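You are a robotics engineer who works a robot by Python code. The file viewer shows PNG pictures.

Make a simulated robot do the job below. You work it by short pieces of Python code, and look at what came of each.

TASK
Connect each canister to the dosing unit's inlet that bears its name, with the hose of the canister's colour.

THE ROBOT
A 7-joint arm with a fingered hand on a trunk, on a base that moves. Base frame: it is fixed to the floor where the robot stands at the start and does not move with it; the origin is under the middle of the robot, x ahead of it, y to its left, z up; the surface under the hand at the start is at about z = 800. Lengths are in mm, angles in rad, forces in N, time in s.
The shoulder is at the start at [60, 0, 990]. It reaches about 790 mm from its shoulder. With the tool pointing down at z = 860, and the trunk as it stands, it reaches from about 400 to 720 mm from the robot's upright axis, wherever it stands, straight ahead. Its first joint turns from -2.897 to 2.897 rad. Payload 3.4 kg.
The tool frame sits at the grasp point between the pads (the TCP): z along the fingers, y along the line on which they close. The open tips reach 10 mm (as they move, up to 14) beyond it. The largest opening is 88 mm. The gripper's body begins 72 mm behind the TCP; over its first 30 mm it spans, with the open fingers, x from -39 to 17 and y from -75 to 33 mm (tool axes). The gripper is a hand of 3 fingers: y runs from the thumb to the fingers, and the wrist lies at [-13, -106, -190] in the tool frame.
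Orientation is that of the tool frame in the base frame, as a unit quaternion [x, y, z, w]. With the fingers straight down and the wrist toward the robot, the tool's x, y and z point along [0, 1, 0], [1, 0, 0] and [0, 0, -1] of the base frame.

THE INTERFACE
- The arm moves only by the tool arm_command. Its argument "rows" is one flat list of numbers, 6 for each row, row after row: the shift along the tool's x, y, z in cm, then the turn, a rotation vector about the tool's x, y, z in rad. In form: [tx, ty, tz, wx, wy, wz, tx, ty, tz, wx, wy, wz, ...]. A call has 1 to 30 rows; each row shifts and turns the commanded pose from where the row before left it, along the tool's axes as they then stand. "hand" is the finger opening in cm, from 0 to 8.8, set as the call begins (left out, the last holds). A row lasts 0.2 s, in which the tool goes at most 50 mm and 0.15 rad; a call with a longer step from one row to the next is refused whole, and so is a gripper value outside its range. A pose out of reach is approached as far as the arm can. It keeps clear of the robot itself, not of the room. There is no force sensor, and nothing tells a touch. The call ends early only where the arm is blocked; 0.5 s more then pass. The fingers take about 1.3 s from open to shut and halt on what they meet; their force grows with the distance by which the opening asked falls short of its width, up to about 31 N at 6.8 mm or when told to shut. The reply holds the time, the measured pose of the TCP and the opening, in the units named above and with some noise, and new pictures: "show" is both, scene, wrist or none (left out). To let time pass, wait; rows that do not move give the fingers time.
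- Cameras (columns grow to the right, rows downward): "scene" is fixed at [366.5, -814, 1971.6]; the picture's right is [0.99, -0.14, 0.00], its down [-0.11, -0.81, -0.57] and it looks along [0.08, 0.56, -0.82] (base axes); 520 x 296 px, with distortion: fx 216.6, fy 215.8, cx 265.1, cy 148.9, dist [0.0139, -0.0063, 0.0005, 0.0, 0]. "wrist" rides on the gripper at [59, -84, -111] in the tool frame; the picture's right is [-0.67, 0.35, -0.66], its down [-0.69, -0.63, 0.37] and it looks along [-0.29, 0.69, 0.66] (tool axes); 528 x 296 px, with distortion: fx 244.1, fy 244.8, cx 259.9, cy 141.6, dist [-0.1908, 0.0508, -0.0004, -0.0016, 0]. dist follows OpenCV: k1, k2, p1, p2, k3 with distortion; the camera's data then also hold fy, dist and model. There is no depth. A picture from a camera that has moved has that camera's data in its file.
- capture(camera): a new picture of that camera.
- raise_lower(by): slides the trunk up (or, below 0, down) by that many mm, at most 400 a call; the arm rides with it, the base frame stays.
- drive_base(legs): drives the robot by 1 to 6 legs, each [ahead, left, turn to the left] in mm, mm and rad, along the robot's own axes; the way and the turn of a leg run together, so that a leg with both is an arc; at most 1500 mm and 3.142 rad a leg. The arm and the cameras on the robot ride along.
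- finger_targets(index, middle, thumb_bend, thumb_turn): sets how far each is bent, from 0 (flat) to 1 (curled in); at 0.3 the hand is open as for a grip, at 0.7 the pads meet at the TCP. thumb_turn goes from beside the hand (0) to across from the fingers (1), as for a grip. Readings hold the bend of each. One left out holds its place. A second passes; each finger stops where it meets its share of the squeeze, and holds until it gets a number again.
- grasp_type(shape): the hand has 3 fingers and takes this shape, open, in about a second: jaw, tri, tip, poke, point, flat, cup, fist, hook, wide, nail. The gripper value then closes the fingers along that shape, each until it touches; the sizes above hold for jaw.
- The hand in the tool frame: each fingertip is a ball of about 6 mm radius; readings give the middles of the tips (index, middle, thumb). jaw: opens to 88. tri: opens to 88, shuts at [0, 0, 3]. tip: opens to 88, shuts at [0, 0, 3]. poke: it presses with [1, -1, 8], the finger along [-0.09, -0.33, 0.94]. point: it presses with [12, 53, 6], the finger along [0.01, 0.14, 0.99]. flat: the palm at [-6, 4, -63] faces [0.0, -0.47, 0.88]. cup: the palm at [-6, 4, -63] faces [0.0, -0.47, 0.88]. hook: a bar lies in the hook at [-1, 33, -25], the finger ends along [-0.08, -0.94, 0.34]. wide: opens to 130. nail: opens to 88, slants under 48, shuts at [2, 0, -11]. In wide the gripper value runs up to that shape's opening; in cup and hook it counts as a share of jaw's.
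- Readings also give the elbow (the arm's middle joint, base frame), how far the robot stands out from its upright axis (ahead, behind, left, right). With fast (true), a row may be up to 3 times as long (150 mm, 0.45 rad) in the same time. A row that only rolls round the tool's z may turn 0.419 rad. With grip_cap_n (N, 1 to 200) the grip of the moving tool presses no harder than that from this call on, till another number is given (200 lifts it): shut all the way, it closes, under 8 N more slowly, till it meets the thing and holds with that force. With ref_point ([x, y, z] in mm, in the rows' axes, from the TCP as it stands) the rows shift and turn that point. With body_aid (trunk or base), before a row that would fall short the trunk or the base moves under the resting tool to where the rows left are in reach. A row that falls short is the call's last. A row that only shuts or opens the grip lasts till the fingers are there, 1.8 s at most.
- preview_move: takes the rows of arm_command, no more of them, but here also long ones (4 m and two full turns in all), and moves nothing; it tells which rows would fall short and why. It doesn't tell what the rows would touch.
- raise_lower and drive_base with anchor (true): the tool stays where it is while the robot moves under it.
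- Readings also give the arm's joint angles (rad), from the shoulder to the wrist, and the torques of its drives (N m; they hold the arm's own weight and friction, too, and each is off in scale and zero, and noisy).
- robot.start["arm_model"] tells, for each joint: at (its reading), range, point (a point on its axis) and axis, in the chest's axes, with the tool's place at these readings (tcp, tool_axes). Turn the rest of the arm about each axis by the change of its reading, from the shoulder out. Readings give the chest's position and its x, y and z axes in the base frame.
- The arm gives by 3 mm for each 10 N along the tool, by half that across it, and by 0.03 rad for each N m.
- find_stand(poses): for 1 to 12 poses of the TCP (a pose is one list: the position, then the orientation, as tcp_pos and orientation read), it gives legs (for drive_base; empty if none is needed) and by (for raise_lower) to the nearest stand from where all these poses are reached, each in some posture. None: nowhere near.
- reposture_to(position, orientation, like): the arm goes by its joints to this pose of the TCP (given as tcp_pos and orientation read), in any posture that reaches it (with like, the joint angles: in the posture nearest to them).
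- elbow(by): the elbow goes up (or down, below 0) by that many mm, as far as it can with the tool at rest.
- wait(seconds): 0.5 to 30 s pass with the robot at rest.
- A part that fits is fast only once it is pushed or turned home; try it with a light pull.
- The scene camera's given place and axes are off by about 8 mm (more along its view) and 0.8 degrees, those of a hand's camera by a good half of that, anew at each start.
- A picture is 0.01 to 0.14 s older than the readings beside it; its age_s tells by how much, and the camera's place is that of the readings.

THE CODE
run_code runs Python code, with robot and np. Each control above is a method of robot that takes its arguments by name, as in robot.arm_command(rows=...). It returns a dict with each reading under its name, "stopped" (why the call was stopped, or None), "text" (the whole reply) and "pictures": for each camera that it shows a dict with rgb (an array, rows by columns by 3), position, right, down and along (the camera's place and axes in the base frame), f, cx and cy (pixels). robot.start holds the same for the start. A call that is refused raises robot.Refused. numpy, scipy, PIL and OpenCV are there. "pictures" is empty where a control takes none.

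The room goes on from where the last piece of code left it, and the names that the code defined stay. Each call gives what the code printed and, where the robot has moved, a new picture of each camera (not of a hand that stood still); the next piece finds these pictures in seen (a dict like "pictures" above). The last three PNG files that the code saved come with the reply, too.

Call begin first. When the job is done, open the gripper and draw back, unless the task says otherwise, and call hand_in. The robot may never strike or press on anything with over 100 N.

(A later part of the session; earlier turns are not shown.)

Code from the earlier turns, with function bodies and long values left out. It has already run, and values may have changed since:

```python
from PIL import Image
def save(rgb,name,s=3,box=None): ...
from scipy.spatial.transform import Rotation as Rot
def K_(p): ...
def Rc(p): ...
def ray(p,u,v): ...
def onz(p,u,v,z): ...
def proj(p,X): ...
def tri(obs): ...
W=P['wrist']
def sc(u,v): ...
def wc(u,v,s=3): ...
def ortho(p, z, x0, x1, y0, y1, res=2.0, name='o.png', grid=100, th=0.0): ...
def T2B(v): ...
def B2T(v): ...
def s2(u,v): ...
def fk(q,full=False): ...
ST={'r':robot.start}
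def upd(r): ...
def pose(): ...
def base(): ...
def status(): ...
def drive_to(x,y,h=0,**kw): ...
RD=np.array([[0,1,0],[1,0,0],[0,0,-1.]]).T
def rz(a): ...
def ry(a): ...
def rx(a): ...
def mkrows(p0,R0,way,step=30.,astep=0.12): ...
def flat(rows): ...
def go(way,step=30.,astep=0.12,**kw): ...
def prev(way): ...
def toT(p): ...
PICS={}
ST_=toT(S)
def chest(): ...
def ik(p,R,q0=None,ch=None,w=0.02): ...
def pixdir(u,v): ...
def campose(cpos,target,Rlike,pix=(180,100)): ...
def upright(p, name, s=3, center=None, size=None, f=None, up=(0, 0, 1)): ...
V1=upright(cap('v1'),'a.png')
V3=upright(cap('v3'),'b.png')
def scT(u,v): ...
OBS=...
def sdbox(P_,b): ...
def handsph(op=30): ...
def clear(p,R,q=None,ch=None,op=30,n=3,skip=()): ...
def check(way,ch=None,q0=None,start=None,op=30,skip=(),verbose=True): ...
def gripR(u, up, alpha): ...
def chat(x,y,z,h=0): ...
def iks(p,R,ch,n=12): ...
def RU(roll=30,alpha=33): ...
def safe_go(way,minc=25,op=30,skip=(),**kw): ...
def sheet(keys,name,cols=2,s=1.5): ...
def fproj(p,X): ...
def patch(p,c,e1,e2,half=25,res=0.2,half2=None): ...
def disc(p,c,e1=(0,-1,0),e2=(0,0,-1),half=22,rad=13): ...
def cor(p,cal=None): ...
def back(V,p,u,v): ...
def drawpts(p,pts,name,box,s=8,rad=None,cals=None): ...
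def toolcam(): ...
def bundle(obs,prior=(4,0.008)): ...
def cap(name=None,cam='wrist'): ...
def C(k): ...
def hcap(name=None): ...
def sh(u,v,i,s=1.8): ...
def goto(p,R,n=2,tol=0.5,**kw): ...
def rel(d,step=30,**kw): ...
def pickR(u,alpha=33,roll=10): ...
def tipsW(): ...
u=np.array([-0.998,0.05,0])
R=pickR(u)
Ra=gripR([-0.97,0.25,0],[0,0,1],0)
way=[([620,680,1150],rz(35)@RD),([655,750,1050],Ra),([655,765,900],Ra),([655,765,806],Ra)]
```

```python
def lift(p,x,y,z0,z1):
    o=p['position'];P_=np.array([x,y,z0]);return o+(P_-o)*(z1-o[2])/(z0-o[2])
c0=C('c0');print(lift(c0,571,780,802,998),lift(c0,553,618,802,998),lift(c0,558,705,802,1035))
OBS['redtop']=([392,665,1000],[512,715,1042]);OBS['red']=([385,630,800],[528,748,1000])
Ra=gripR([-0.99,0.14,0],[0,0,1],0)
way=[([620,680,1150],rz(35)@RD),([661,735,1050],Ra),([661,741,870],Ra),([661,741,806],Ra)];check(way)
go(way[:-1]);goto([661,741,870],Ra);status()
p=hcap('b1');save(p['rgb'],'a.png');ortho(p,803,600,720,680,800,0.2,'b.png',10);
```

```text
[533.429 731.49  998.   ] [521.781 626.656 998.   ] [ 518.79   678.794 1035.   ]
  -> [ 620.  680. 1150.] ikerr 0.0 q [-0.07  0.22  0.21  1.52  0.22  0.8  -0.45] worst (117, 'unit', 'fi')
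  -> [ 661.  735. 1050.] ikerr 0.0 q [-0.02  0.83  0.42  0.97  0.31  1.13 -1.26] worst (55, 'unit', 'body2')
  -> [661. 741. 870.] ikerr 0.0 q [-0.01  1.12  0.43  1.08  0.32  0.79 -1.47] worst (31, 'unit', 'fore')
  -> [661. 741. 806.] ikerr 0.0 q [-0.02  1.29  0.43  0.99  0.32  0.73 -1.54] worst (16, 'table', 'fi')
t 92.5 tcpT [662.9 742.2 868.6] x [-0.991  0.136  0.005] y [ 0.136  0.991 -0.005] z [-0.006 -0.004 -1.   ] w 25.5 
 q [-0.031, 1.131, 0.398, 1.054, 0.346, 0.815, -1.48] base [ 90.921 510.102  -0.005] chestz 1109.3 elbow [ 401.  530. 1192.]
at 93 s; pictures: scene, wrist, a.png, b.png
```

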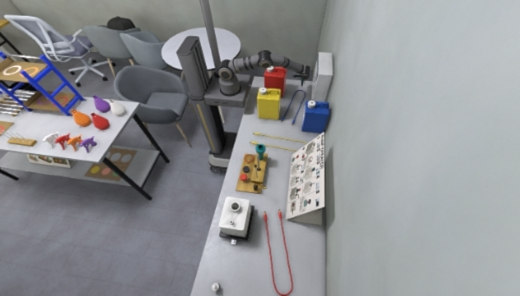

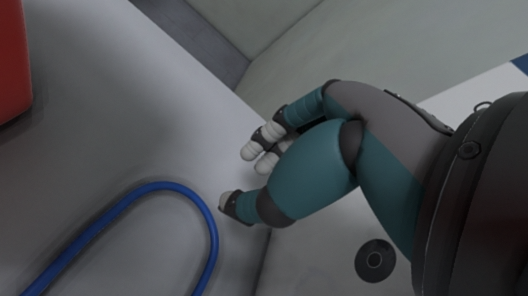

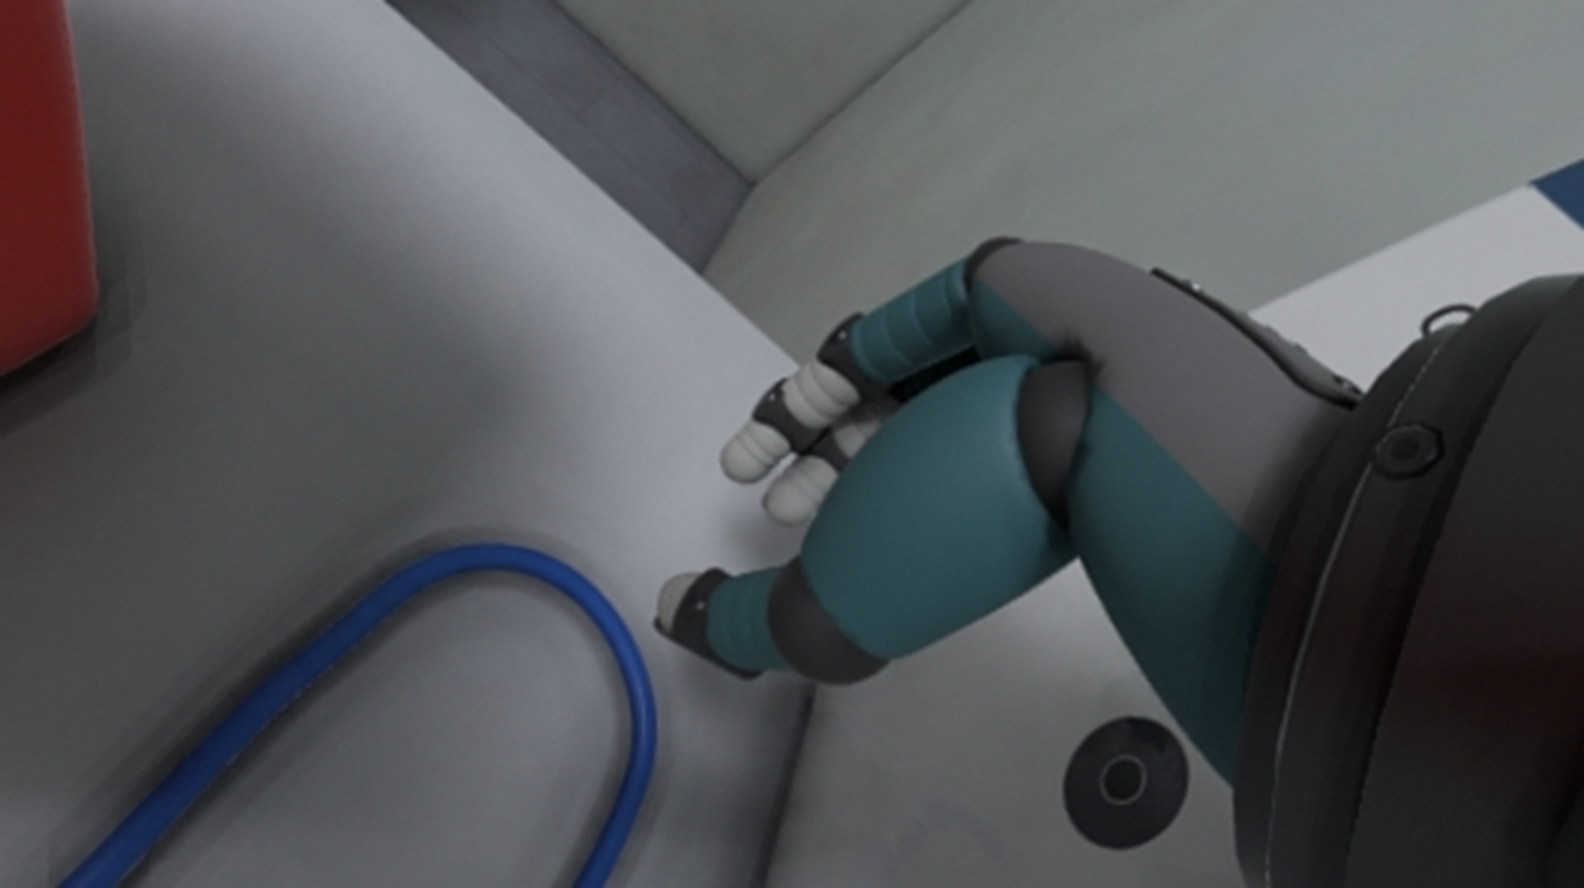

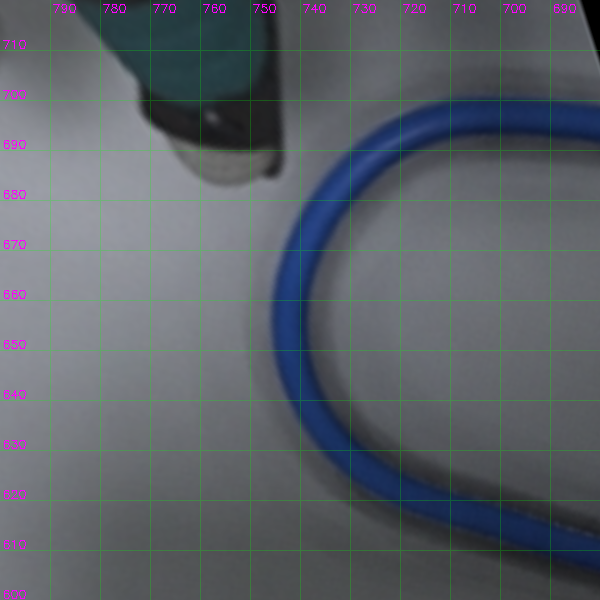

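```python
def st(tag=''):
    p,R=pose();print(tag,ST['r']['clock'],p.round(1),(Rot.from_matrix(R@Rref.T).as_rotvec()*1000).round(0),'w',ST['r']['width'],np.array(ST['r']['joint torques']))
Rref=Ra;st('now')
for d in [(-2,0,0),(-2,0,0),(2,0,0),(0,0,-10),(0,0,-10),(0,0,-1),(0,0,-1),(0,0,1),(0,1,0),(0,-1,0)]:
    rel(d);st(d);upd(robot.wait(seconds=0.7));st('   wait')
```

```text
now 93.0 [662.5 741.6 870.2] [-2.  4.  3.] w 25.5 [ -0.54 -11.02   2.76  -3.85   0.39   0.07   0.18]
(-2, 0, 0) 93.9 [660.3 742.4 869.7] [-2.  4.  3.] w 25.5 [ -0.27 -10.88   2.75  -3.56   0.39   0.01   0.14]
   wait 94.6 [660.3 742.3 869.5] [-2.  4.  3.] w 25.5 [ -0.56 -10.88   2.71  -3.86   0.33   0.08   0.18]
(-2, 0, 0) 95.3 [658.3 743.3 868.9] [-2.  4.  3.] w 25.5 [ -0.23 -11.05   3.16  -3.69   0.45   0.01   0.14]
   wait 96.0 [658.2 743.1 869.1] [-2.  4.  3.] w 25.5 [ -0.57 -10.88   2.74  -3.82   0.35   0.07   0.19]
(2, 0, 0) 96.6 [659.7 742.  868.4] [-2.  4.  3.] w 25.5 [ -0.49 -10.64   2.61  -4.04   0.29   0.14   0.24]
   wait 97.3 [659.8 741.8 868.9] [-2.  4.  3.] w 25.5 [ -0.47 -10.78   2.9   -3.9    0.36   0.06   0.17]
(0, 0, -10) 98.0 [658.8 742.4 859.9] [-2.  4.  3.] w 25.5 [ -0.44 -10.45   2.71  -3.98   0.35   0.     0.13]
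   wait 98.7 [658.7 742.3 859.6] [-2.  4.  3.] w 25.5 [ -0.51 -11.01   2.71  -3.76   0.36   0.06   0.17]
(0, 0, -10) 99.5 [658.9 742.6 850.5] [-2.  4.  3.] w 25.5 [ -0.17 -11.24   3.    -3.73   0.42   0.01   0.15]
   wait 100.2 [658.8 742.6 850.6] [-2.  4.  3.] w 25.5 [ -0.37 -10.93   2.82  -3.81   0.36   0.06   0.17]
(0, 0, -1) 100.7 [659.1 742.3 850.1] [-2.  4.  3.] w 25.5 [ -0.42 -10.76   2.84  -4.05   0.35   0.1    0.15]
   wait 101.4 [659.1 742.2 850. ] [-2.  4.  3.] w 25.5 [ -0.47 -11.04   2.84  -3.83   0.37   0.07   0.2 ]
(0, 0, -1) 102.0 [659.8 743.3 848.2] [-2.  4.  3.] w 25.5 [ -0.44 -10.63   2.76  -4.     0.35   0.12   0.13]
   wait 102.7 [660.1 742.9 847.8] [-2.  4.  3.] w 25.5 [ -0.37 -11.03   2.88  -3.73   0.36   0.07   0.19]
(0, 0, 1) 103.3 [660.3 743.2 849. ] [-2.  4.  3.] w 25.5 [ -0.32 -11.29   2.91  -3.72   0.33   0.14   0.22]
   wait 104.0 [660.4 743.2 849.3] [-2.  4.  3.] w 25.5 [ -0.52 -10.9    2.79  -3.76   0.33   0.07   0.2 ]
(0, 1, 0) 104.5 [660.6 743.7 848.8] [-2.  4.  3.] w 25.5 [ -0.81 -10.63   2.65  -4.04   0.34   0.07   0.21]
   wait 105.2 [661.1 743.3 848.7] [-2.  4.  3.] w 25.5 [ -0.47 -11.01   2.82  -3.72   0.37   0.08   0.18]
(0, -1, 0) 105.8 [660.4 741.4 849.3] [-2.  4.  3.] w 25.5 [ -0.23 -11.12   2.89  -3.89   0.34   0.13   0.13]
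   wait 106.5 [660.5 741.3 849.4] [-2.  4.  3.] w 25.5 [ -0.47 -10.84   2.85  -3.65   0.36   0.06   0.19]
at 107 s; pictures: scene, wrist
```

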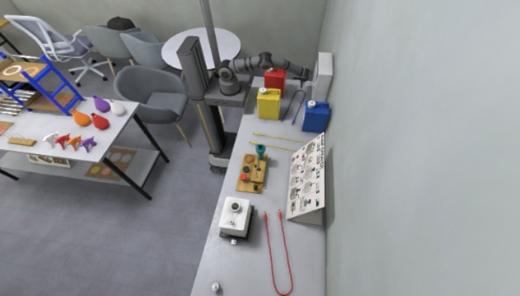

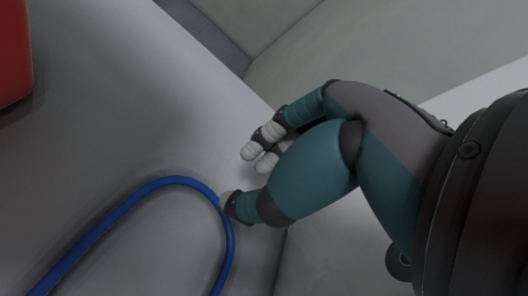

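```python
def jac(q,pt=np.zeros(3)):
    cp,cR=chest();a,b,pts,axs=fk(np.array(q),True);x=a+b@pt
    return (cR@np.cross(axs,x-pts).T)/1000.
def torq(n=2):
    T=[]
    for i in range(n): T.append(upd(robot.wait(seconds=0.5))['joint torques'])
    return np.mean(T,0)
WT=1/np.array([.08,.1,.08,.07,.03,.015,.015])
def force(t0,t=None,pt=np.zeros(3)):
    t=torq() if t is None else t;J=jac(ST['r']['joint angles'],pt)
    return np.linalg.lstsq(-J.T*WT[:,None],(t-t0)*WT,rcond=None)[0]
def touch(d,step=1.5,n=10,fmax=3.0,pt=np.zeros(3),t0=None,verbose=True):
    d=np.array(d,float);d/=np.linalg.norm(d);t0=torq(3) if t0 is None else t0
    for i in range(n):
        rel(d*step);F=force(t0,pt=pt)
        if verbose: print(i,pose()[0].round(1),'F',F.round(1),'w',ST['r']['width'],'tipz',tipsW()[:,2].round(1))
        if -F@d>fmax: break
    return t0
p,R=pose();rel(np.array([660,742,816])-p);st()
t0=touch([0,0,-1],1.5,10,2.5)
save(cap('b2')['rgb'],'a.png',3)
```

```text
107.4 [659.9 743.6 815.9] [-2.  4.  3.] w 25.5 [ -0.82 -10.67   2.77  -3.92   0.27   0.04   0.18]
0 [661.3 744.  812.1] F [-0. -0.  0.] w 25.5 tipz [807.8 808.8 810.6]
1 [659.5 743.7 812.7] F [-0.1  0.   0. ] w 25.5 tipz [808.4 809.4 811.2]
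2 [659.9 742.6 809.6] F [-0.1  0.   0.4] w 27.5 tipz [805.8 806.3 808.1]
3 [660.1 742.3 809.4] F [-0.4  0.5  1.6] w 27.7 tipz [806.  806.1 807.9]
4 [659.9 742.4 809.5] F [0.7 1.5 5.8] w 26.6 tipz [806.2 806.3 807.3]
at 117 s; pictures: scene, wrist, a.png
```

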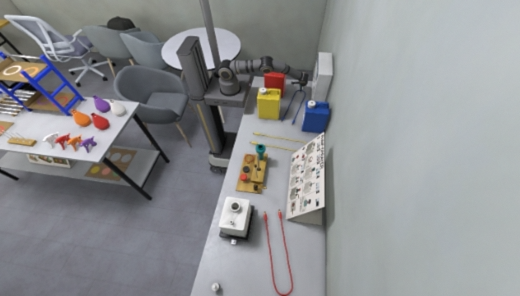

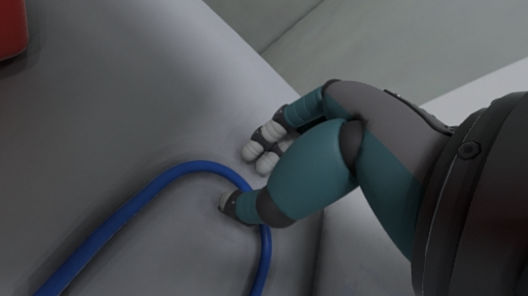

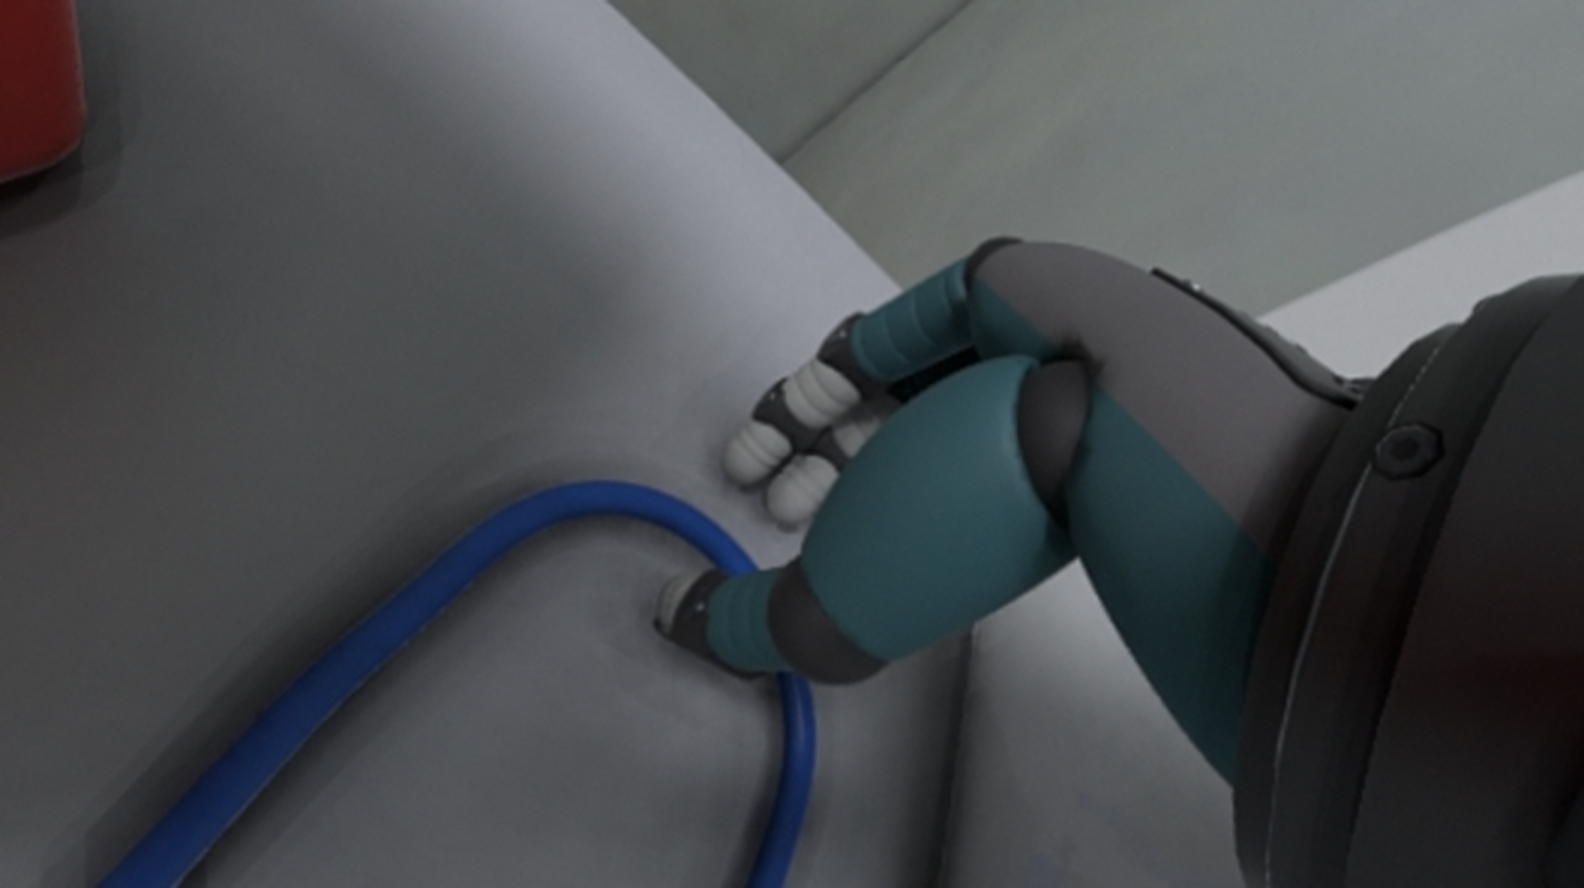

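```python
rel([0,0,1.0])
r=upd(robot.arm_command(rows=[0]*6,hand=0,grip_cap_n=14));print(r['width'],r['fingertips'],r['bend'],force(t0))
rel([0,0,24],step=8);print(ST['r']['width'],ST['r']['fingertips'],force(t0))
save(cap('b3')['rgb'],'a.png',3)
```

```text
12.0 [[5.2, 12.4, 3.6], [-9.1, 9.3, 3.1], [1.6, -13.6, 2.4]] [0.63, 0.67, 0.62, 1.0] [-0.124  2.64   5.429]
0.0 [[4.1, 2.6, 2.9], [-10.3, 0.6, 3.9], [0.3, -10.6, 4.3]] [-0.141 -0.156  0.147]
at 122 s; pictures: scene, wrist, a.png
```

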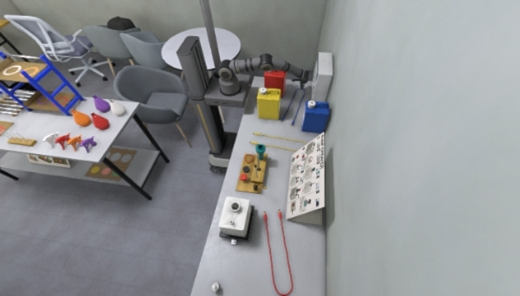

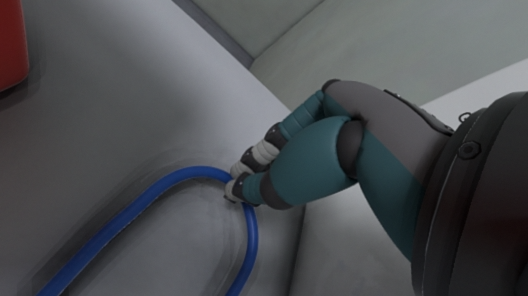

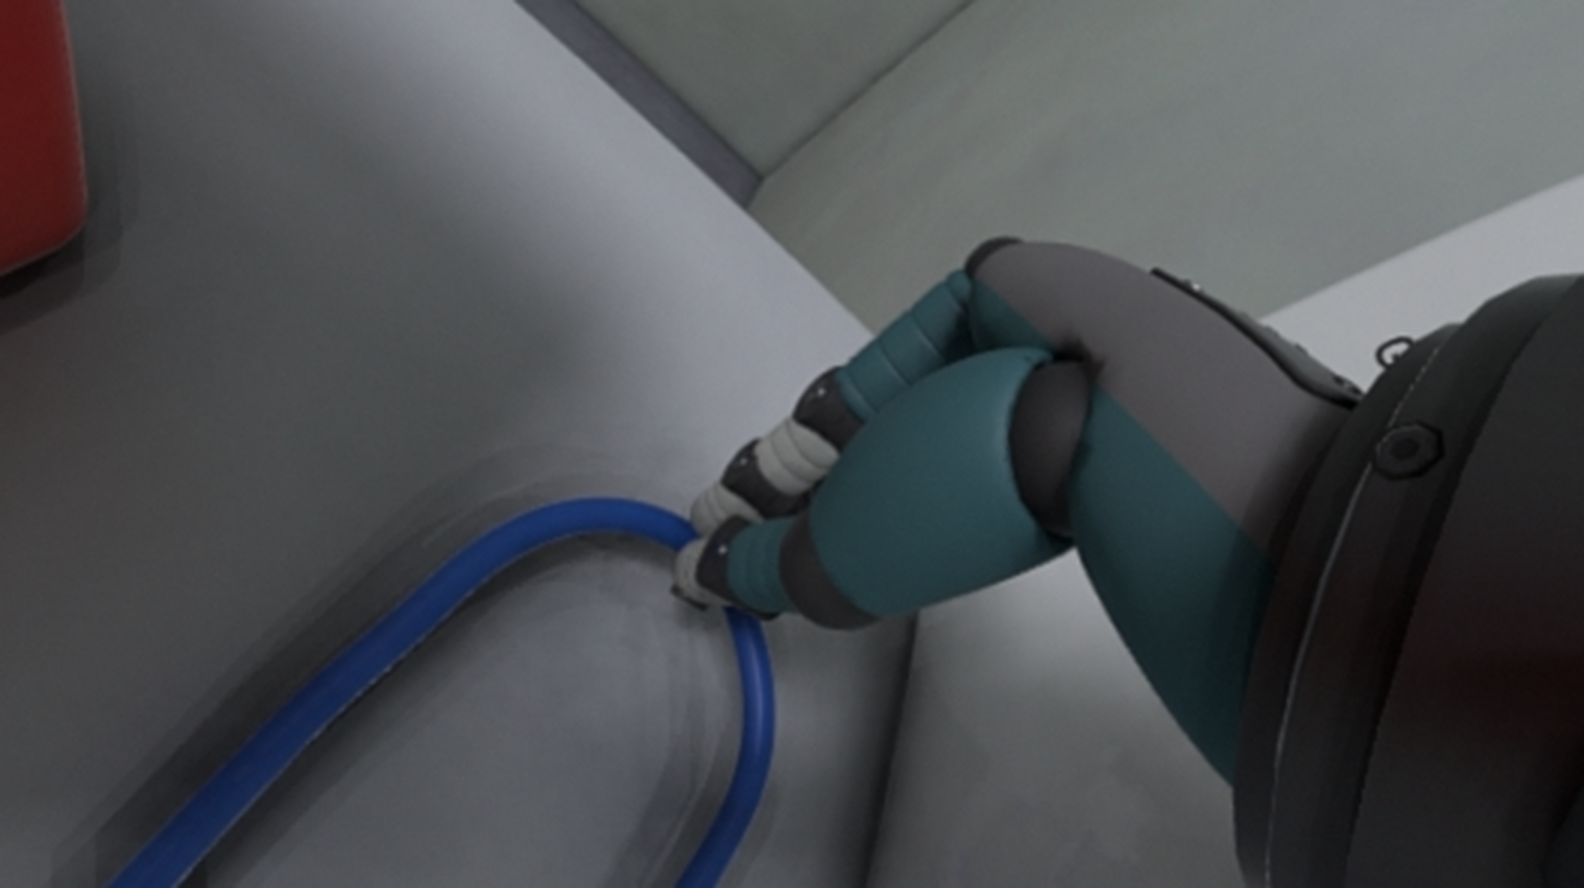

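```python
r=upd(robot.arm_command(rows=[0]*12,hand=2.0,grip_cap_n=200));print(r['width'],r['fingertips'])
p=hcap();im=ortho(p,803.5,630,700,710,780,0.15,'b.png',10)
a,R=pose();rel(np.array([660,742,813])-a,step=10);st()
t0=touch([0,0,-1],1.0,10,1.0)
r=upd(robot.arm_command(rows=[0]*6,hand=0));print(r['width'],r['fingertips'],r['bend'],force(t0),ST['r']['width'],ST['r']['fingertips'],pose()[0])
save(cap('b3')['rgb'],'a.png',3)
```

```text
20.5 [[4.4, 15.6, 3.4], [-9.6, 15.9, 3.3], [0.5, -17.5, 1.5]]
 124.2 [659.8 740.5 813.3] [-4.  4.  3.] w 20.6 [ -0.76 -10.73   2.87  -3.86   0.29   0.05   0.15]
0 [659.4 742.5 811.6] F [-0.1  0.1 -0.1] w 20.6 tipz [808.1 808.2 808.4]
1 [658.8 739.9 810.8] F [-0.1 -0.   0.2] w 20.6 tipz [807.3 807.4 807.6]
2 [659.2 740.5 810.9] F [ 0.1 -0.   0.3] w 20.5 tipz [807.4 807.5 807.7]
3 [659.5 740.1 810.8] F [-0.5  1.   3.3] w 19.7 tipz [807.3 808.  809. ]
0.4 [[6.0, 8.4, 4.6], [-10.0, 6.8, 3.1], [-0.1, -8.5, 2.4]] [0.66, 0.69, 0.69, 1.0] [0.189 3.052 6.819] 0.0 [[6.5, 4.4, 3.7], [-10.2, 2.2, 4.0], [-1.0, -6.9, 2.4]] [659.797 741.815 812.4  ]
at 134 s; pictures: scene, wrist, b.png, a.png
```

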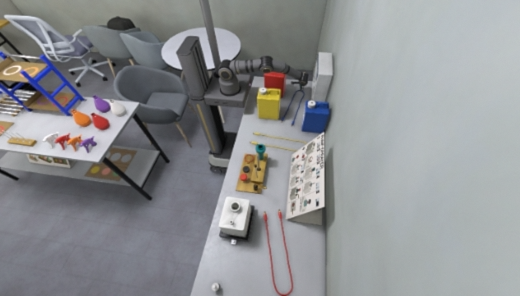

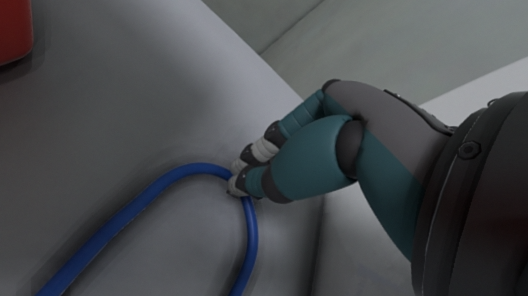

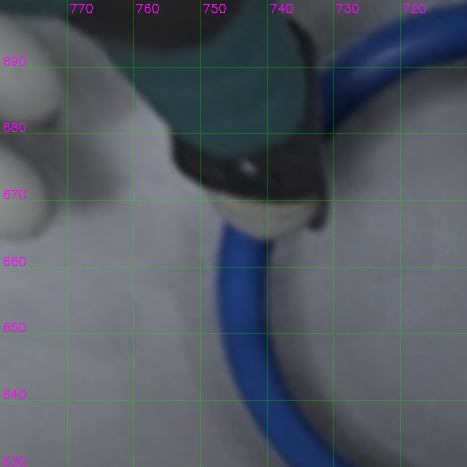

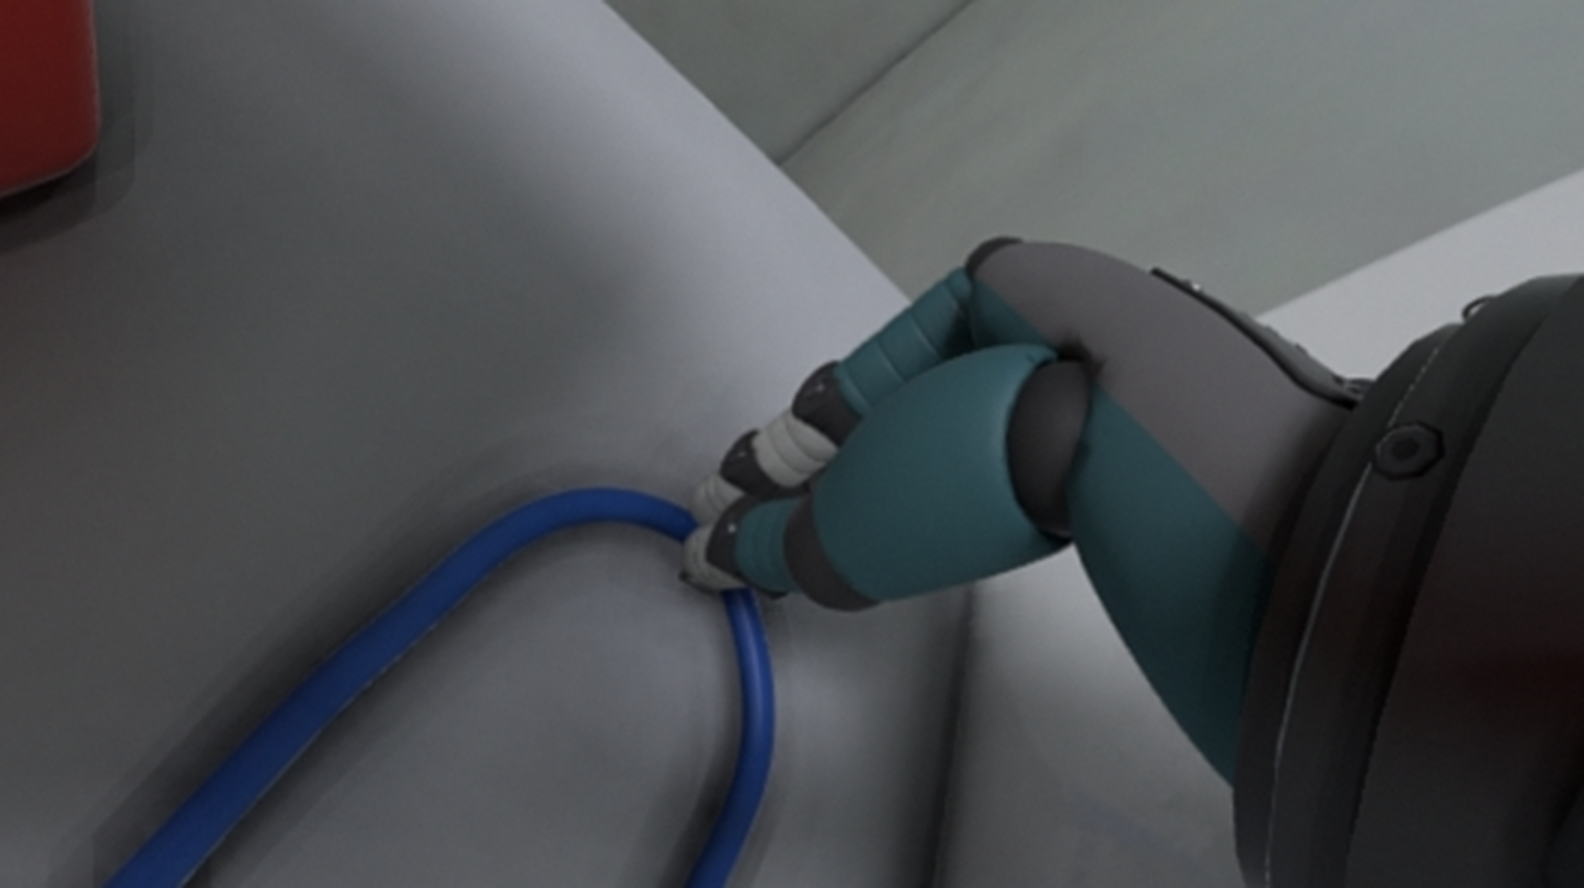

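```python
rel([0,-10,50],step=8);print(ST['r']['width'],ST['r']['fingertips'],force(t0))
save(cap('b4')['rgb'],'a.png',3)
```

```text
0.0 [[6.5, 4.4, 3.7], [-10.2, 2.5, 5.4], [-1.0, -6.9, 2.4]] [-0.106 -0.164  0.304]
at 137 s; pictures: scene, wrist, a.png
```

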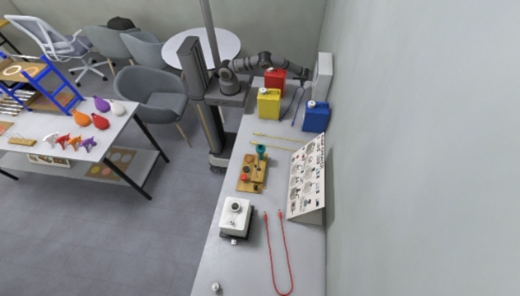

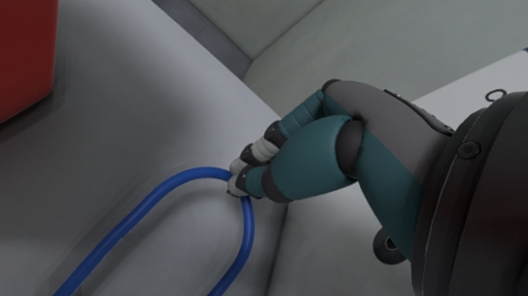

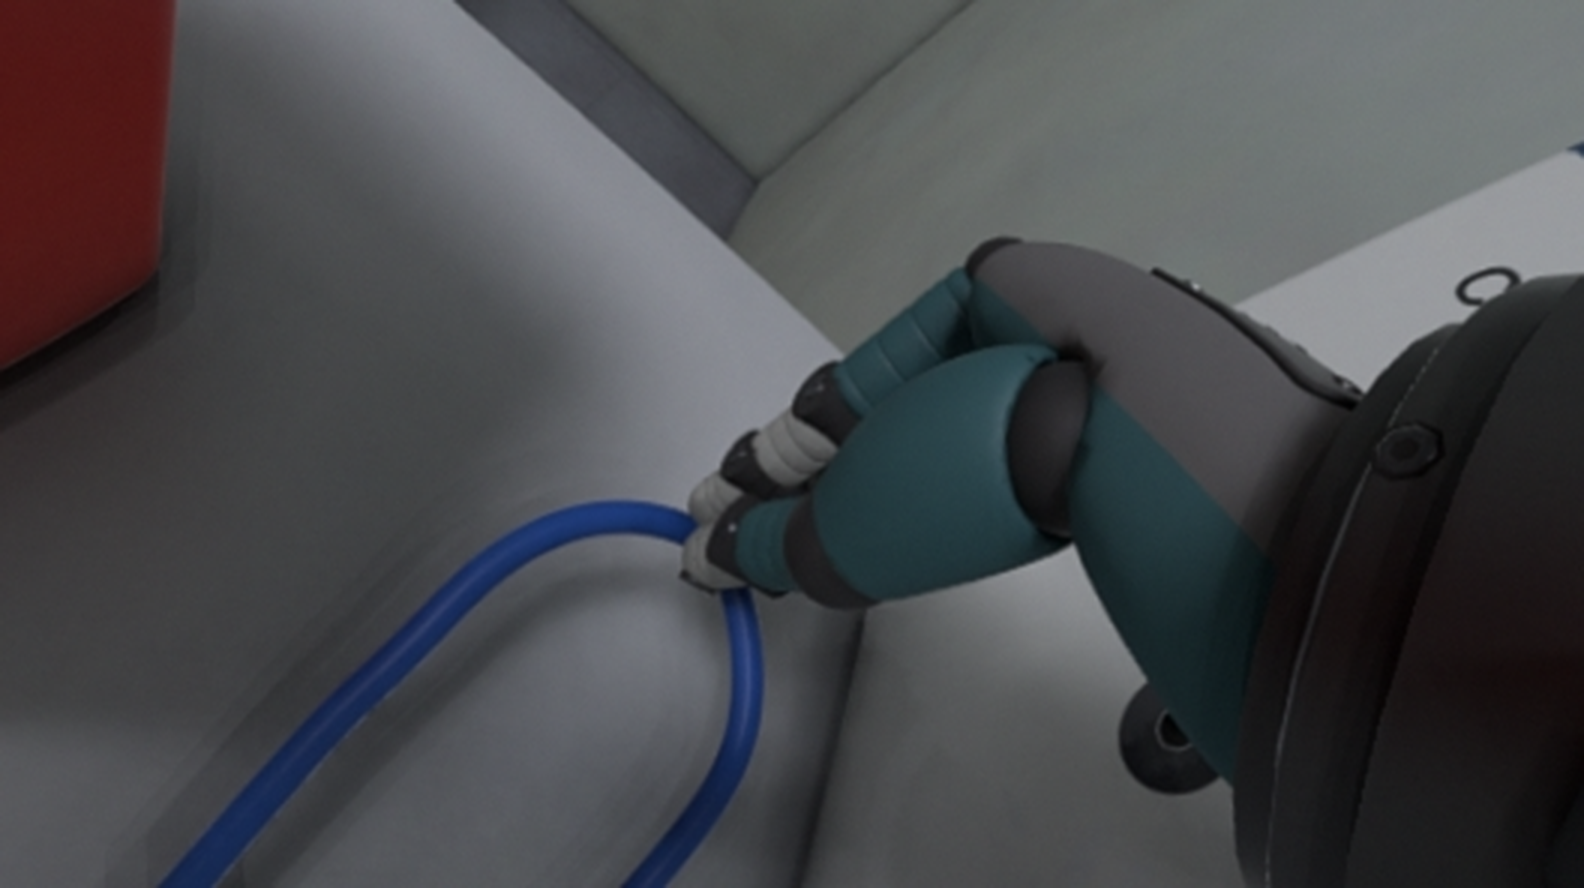

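```python
way=[([645,690,1000],Ra),([615,570,1130],Ra),([590,430,1235],Ra)]
check(way);go(way,step=14,astep=0.08);status()
upd(robot.wait(seconds=1.5))
save(cap('b5')['rgb'],'a.png',2.5);save(cap(cam='scene')['rgb'],'b.png',8,(220,20,350,170))
```

```text
-> [ 645.  690. 1000.] ikerr 0.0 q [ 0.13  0.77  0.45  1.26  0.37  0.99 -1.44] worst (35, 'red', 'cam')
  -> [ 615.  570. 1130.] ikerr 0.0 q [ 0.4   0.52  0.45  1.22  0.43  1.38 -1.51] worst (68, 'unit', 'body2')
  -> [ 590.  430. 1235.] ikerr 0.0 q [ 0.54  0.71  0.4   0.55  0.42  1.95 -1.5 ] worst (144, 'unit', 'fi')
t 146.9 tcpT [ 589.   430.3 1232.5] x [-0.99   0.144  0.003] y [0.144 0.99  0.005] z [-0.002  0.006 -1.   ] w 0.0 
 q [0.543, 0.684, 0.377, 0.592, 0.442, 1.937, -1.511] base [ 90.921 510.102  -0.005] chestz 1112.1 elbow [ 320.  420. 1294.]
at 150 s; pictures: scene, wrist, a.png, b.png
```

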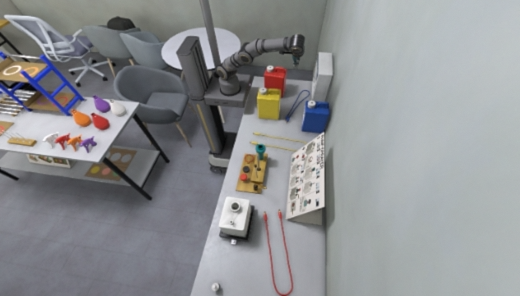

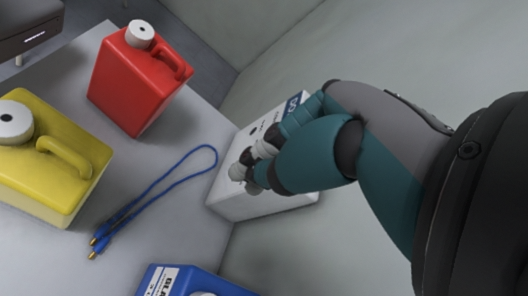

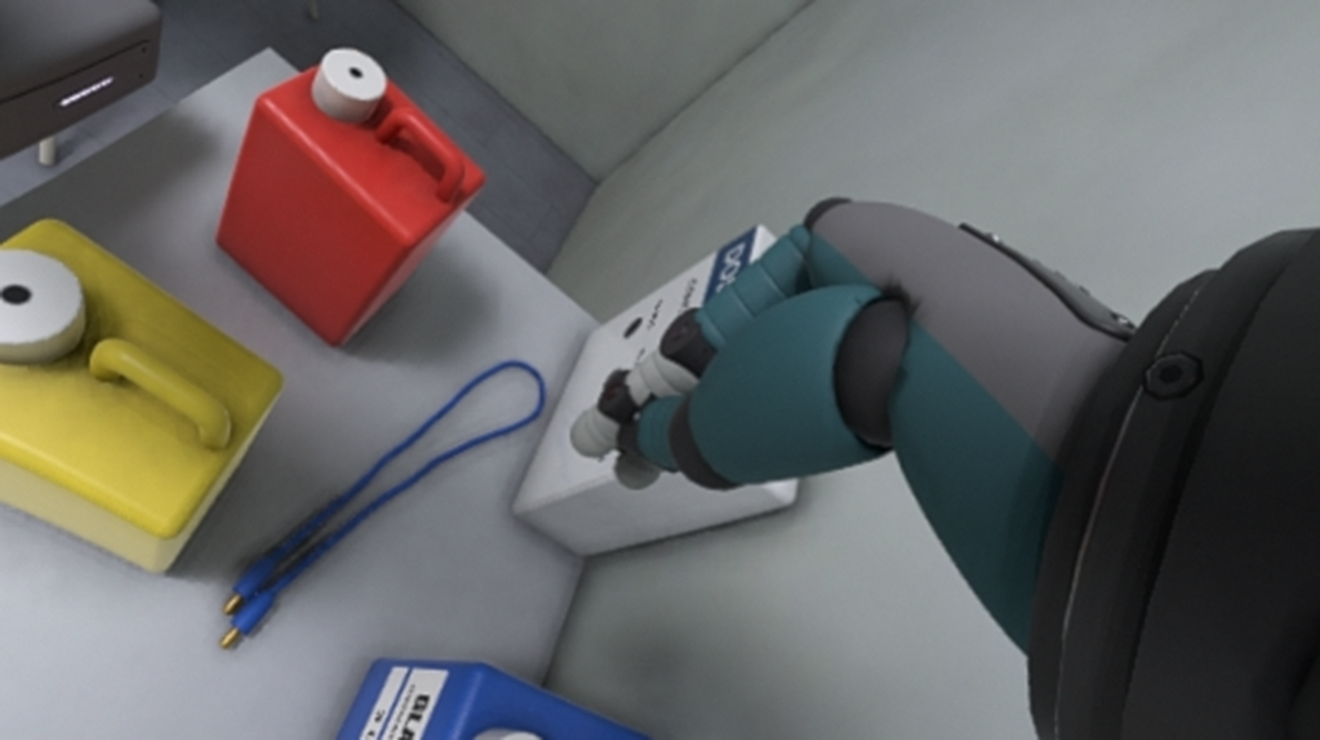

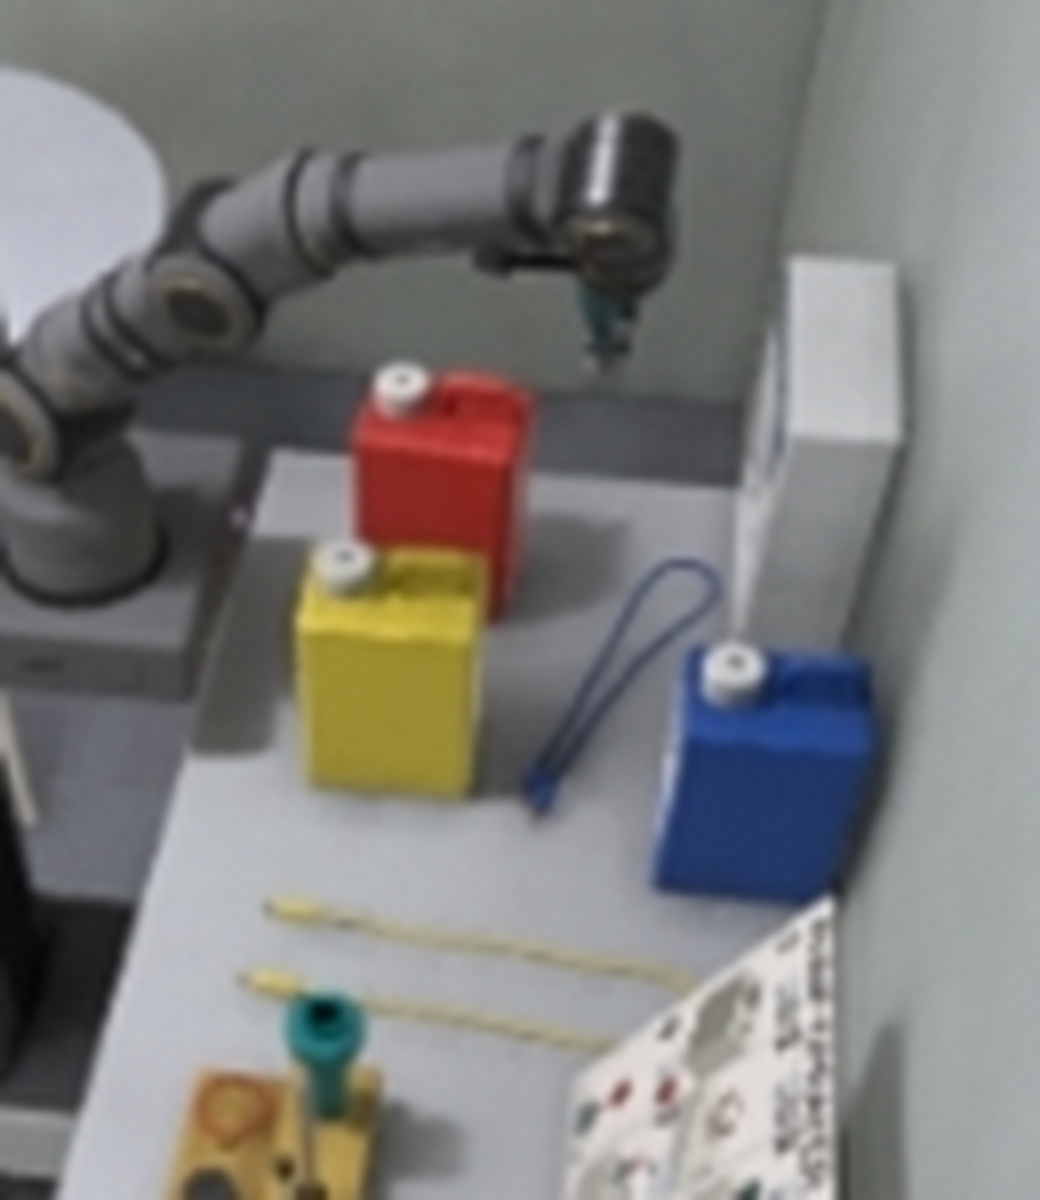

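```python
upd(robot.arm_command(rows=[0]*6,hand=3.0))
R1=rz(-14)@pickR([0,1,0],20,-10)
way=[([600,380,1150],rz(30)@RD),([600,320,1000],R1),([610,320,930],R1)]
check(way);safe_go(way);status()
p=hcap('b6');save(p['rgb'],'a.png');ortho(p,807.5,490,690,300,500,0.25,'b.png',10);
```

```text
-> [ 600.  380. 1150.] ikerr 0.0 q [ 0.67  0.26  0.22  1.47  0.54  1.09 -1.17] worst (134, 'bluetop', 'fi')
  -> [ 600.  320. 1000.] ikerr 0.0 q [ 0.65  0.49  0.07  1.64  0.62  0.73 -0.62] worst (38, 'blue', 'fi')
  -> [610. 320. 930.] ikerr 0.0 q [ 0.68  0.66  0.12  1.63  0.68  0.59 -0.74] worst (25, 'blue', 'fi')
t 158.0 tcpT [612.  317.7 931.8] x [0.282 0.897 0.34 ] y [ 0.956 -0.236 -0.173] z [-0.075  0.374 -0.924] w 28.7 
 q [0.684, 0.661, 0.124, 1.62, 0.674, 0.597, -0.73] base [ 90.921 510.102  -0.005] chestz 1112.1 elbow [ 298.  394. 1296.]
at 159 s; pictures: scene, wrist, a.png, b.png
```

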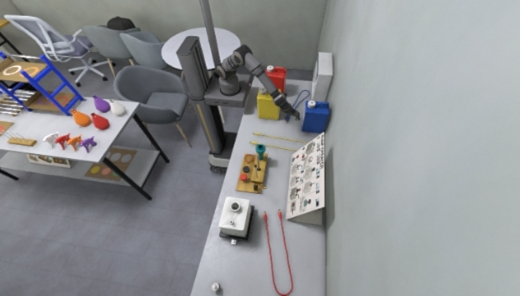

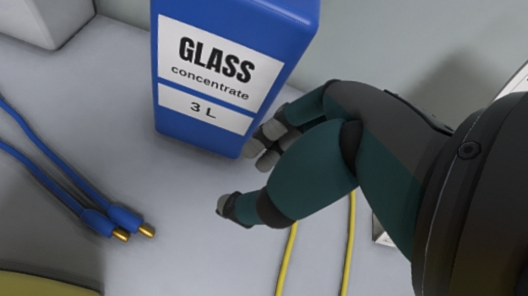

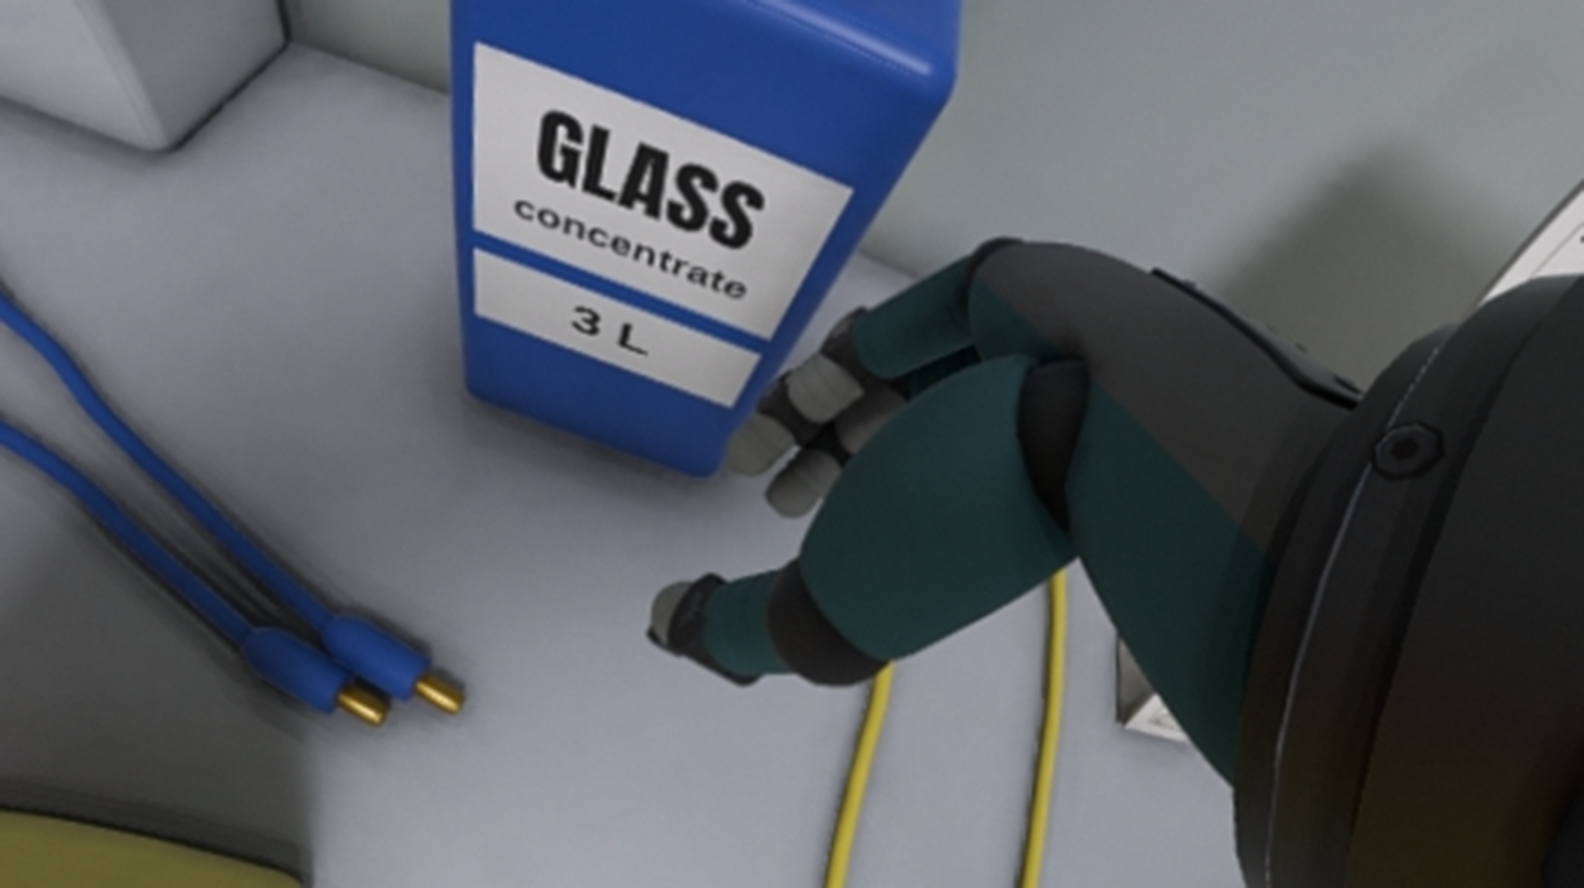

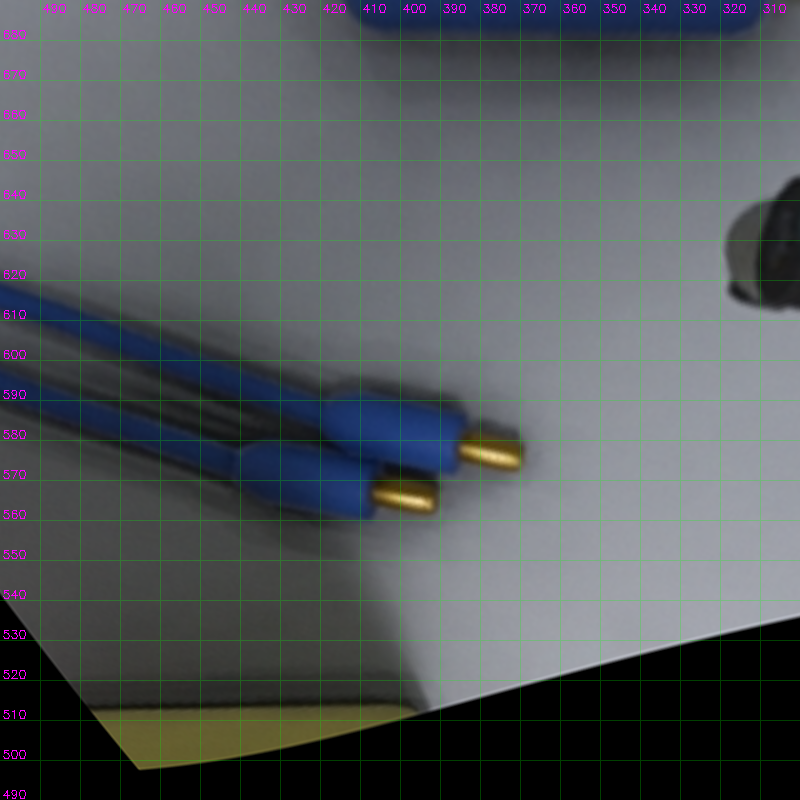

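```python
def slideR(u):
    u=np.array([u[0],u[1],0.]);u/=np.linalg.norm(u);y=-u;z=np.array([0,0,-1.]);return np.array([np.cross(y,z),y,z]).T
def Vpt():
    f=np.array(ST['r']['fingertips']);return (f[0]+f[1])/2
u=np.array([-0.19,-0.98]);Rs=slideR(u);Rref=Rs
tgt=np.array([581.3,395,830.]);p1=tgt-Rs@Vpt()
way=[([590,330,1000],None),([580,350,960],Rs),(p1+[0,0,25],Rs)];check(way);go(way);goto(p1,Rs,1);st()
p=hcap('b7');print(tipsW());save(p['rgb'],'a.png');ortho(p,807.5,530,630,340,460,0.2,'b.png',10);
```

```text
-> [ 590.  330. 1000.] ikerr 0.0 q [ 0.67  0.44  0.09  1.71  0.63  0.7  -0.64] worst (34, 'blue', 'fi')
  -> [580. 350. 960.] ikerr 0.0 q [ 0.8   0.83  0.38  1.28  0.34  1.3  -2.02] worst (46, 'blue', 'fi')
  -> [575. 374. 858.] ikerr 0.0 q [ 0.78  0.99  0.37  1.38  0.34  1.07 -2.11] worst (47, 'yel', 'body2')
 165.0 [573.3 375.2 833. ] [2. 0. 0.] w 28.7 [-0.35 -9.69  2.77 -3.4   0.34  0.36  0.13]
[[572.743 396.933 829.644]
 [586.586 394.251 829.937]
 [569.244 353.1   829.257]]
at 166 s; pictures: scene, wrist, a.png, b.png
```

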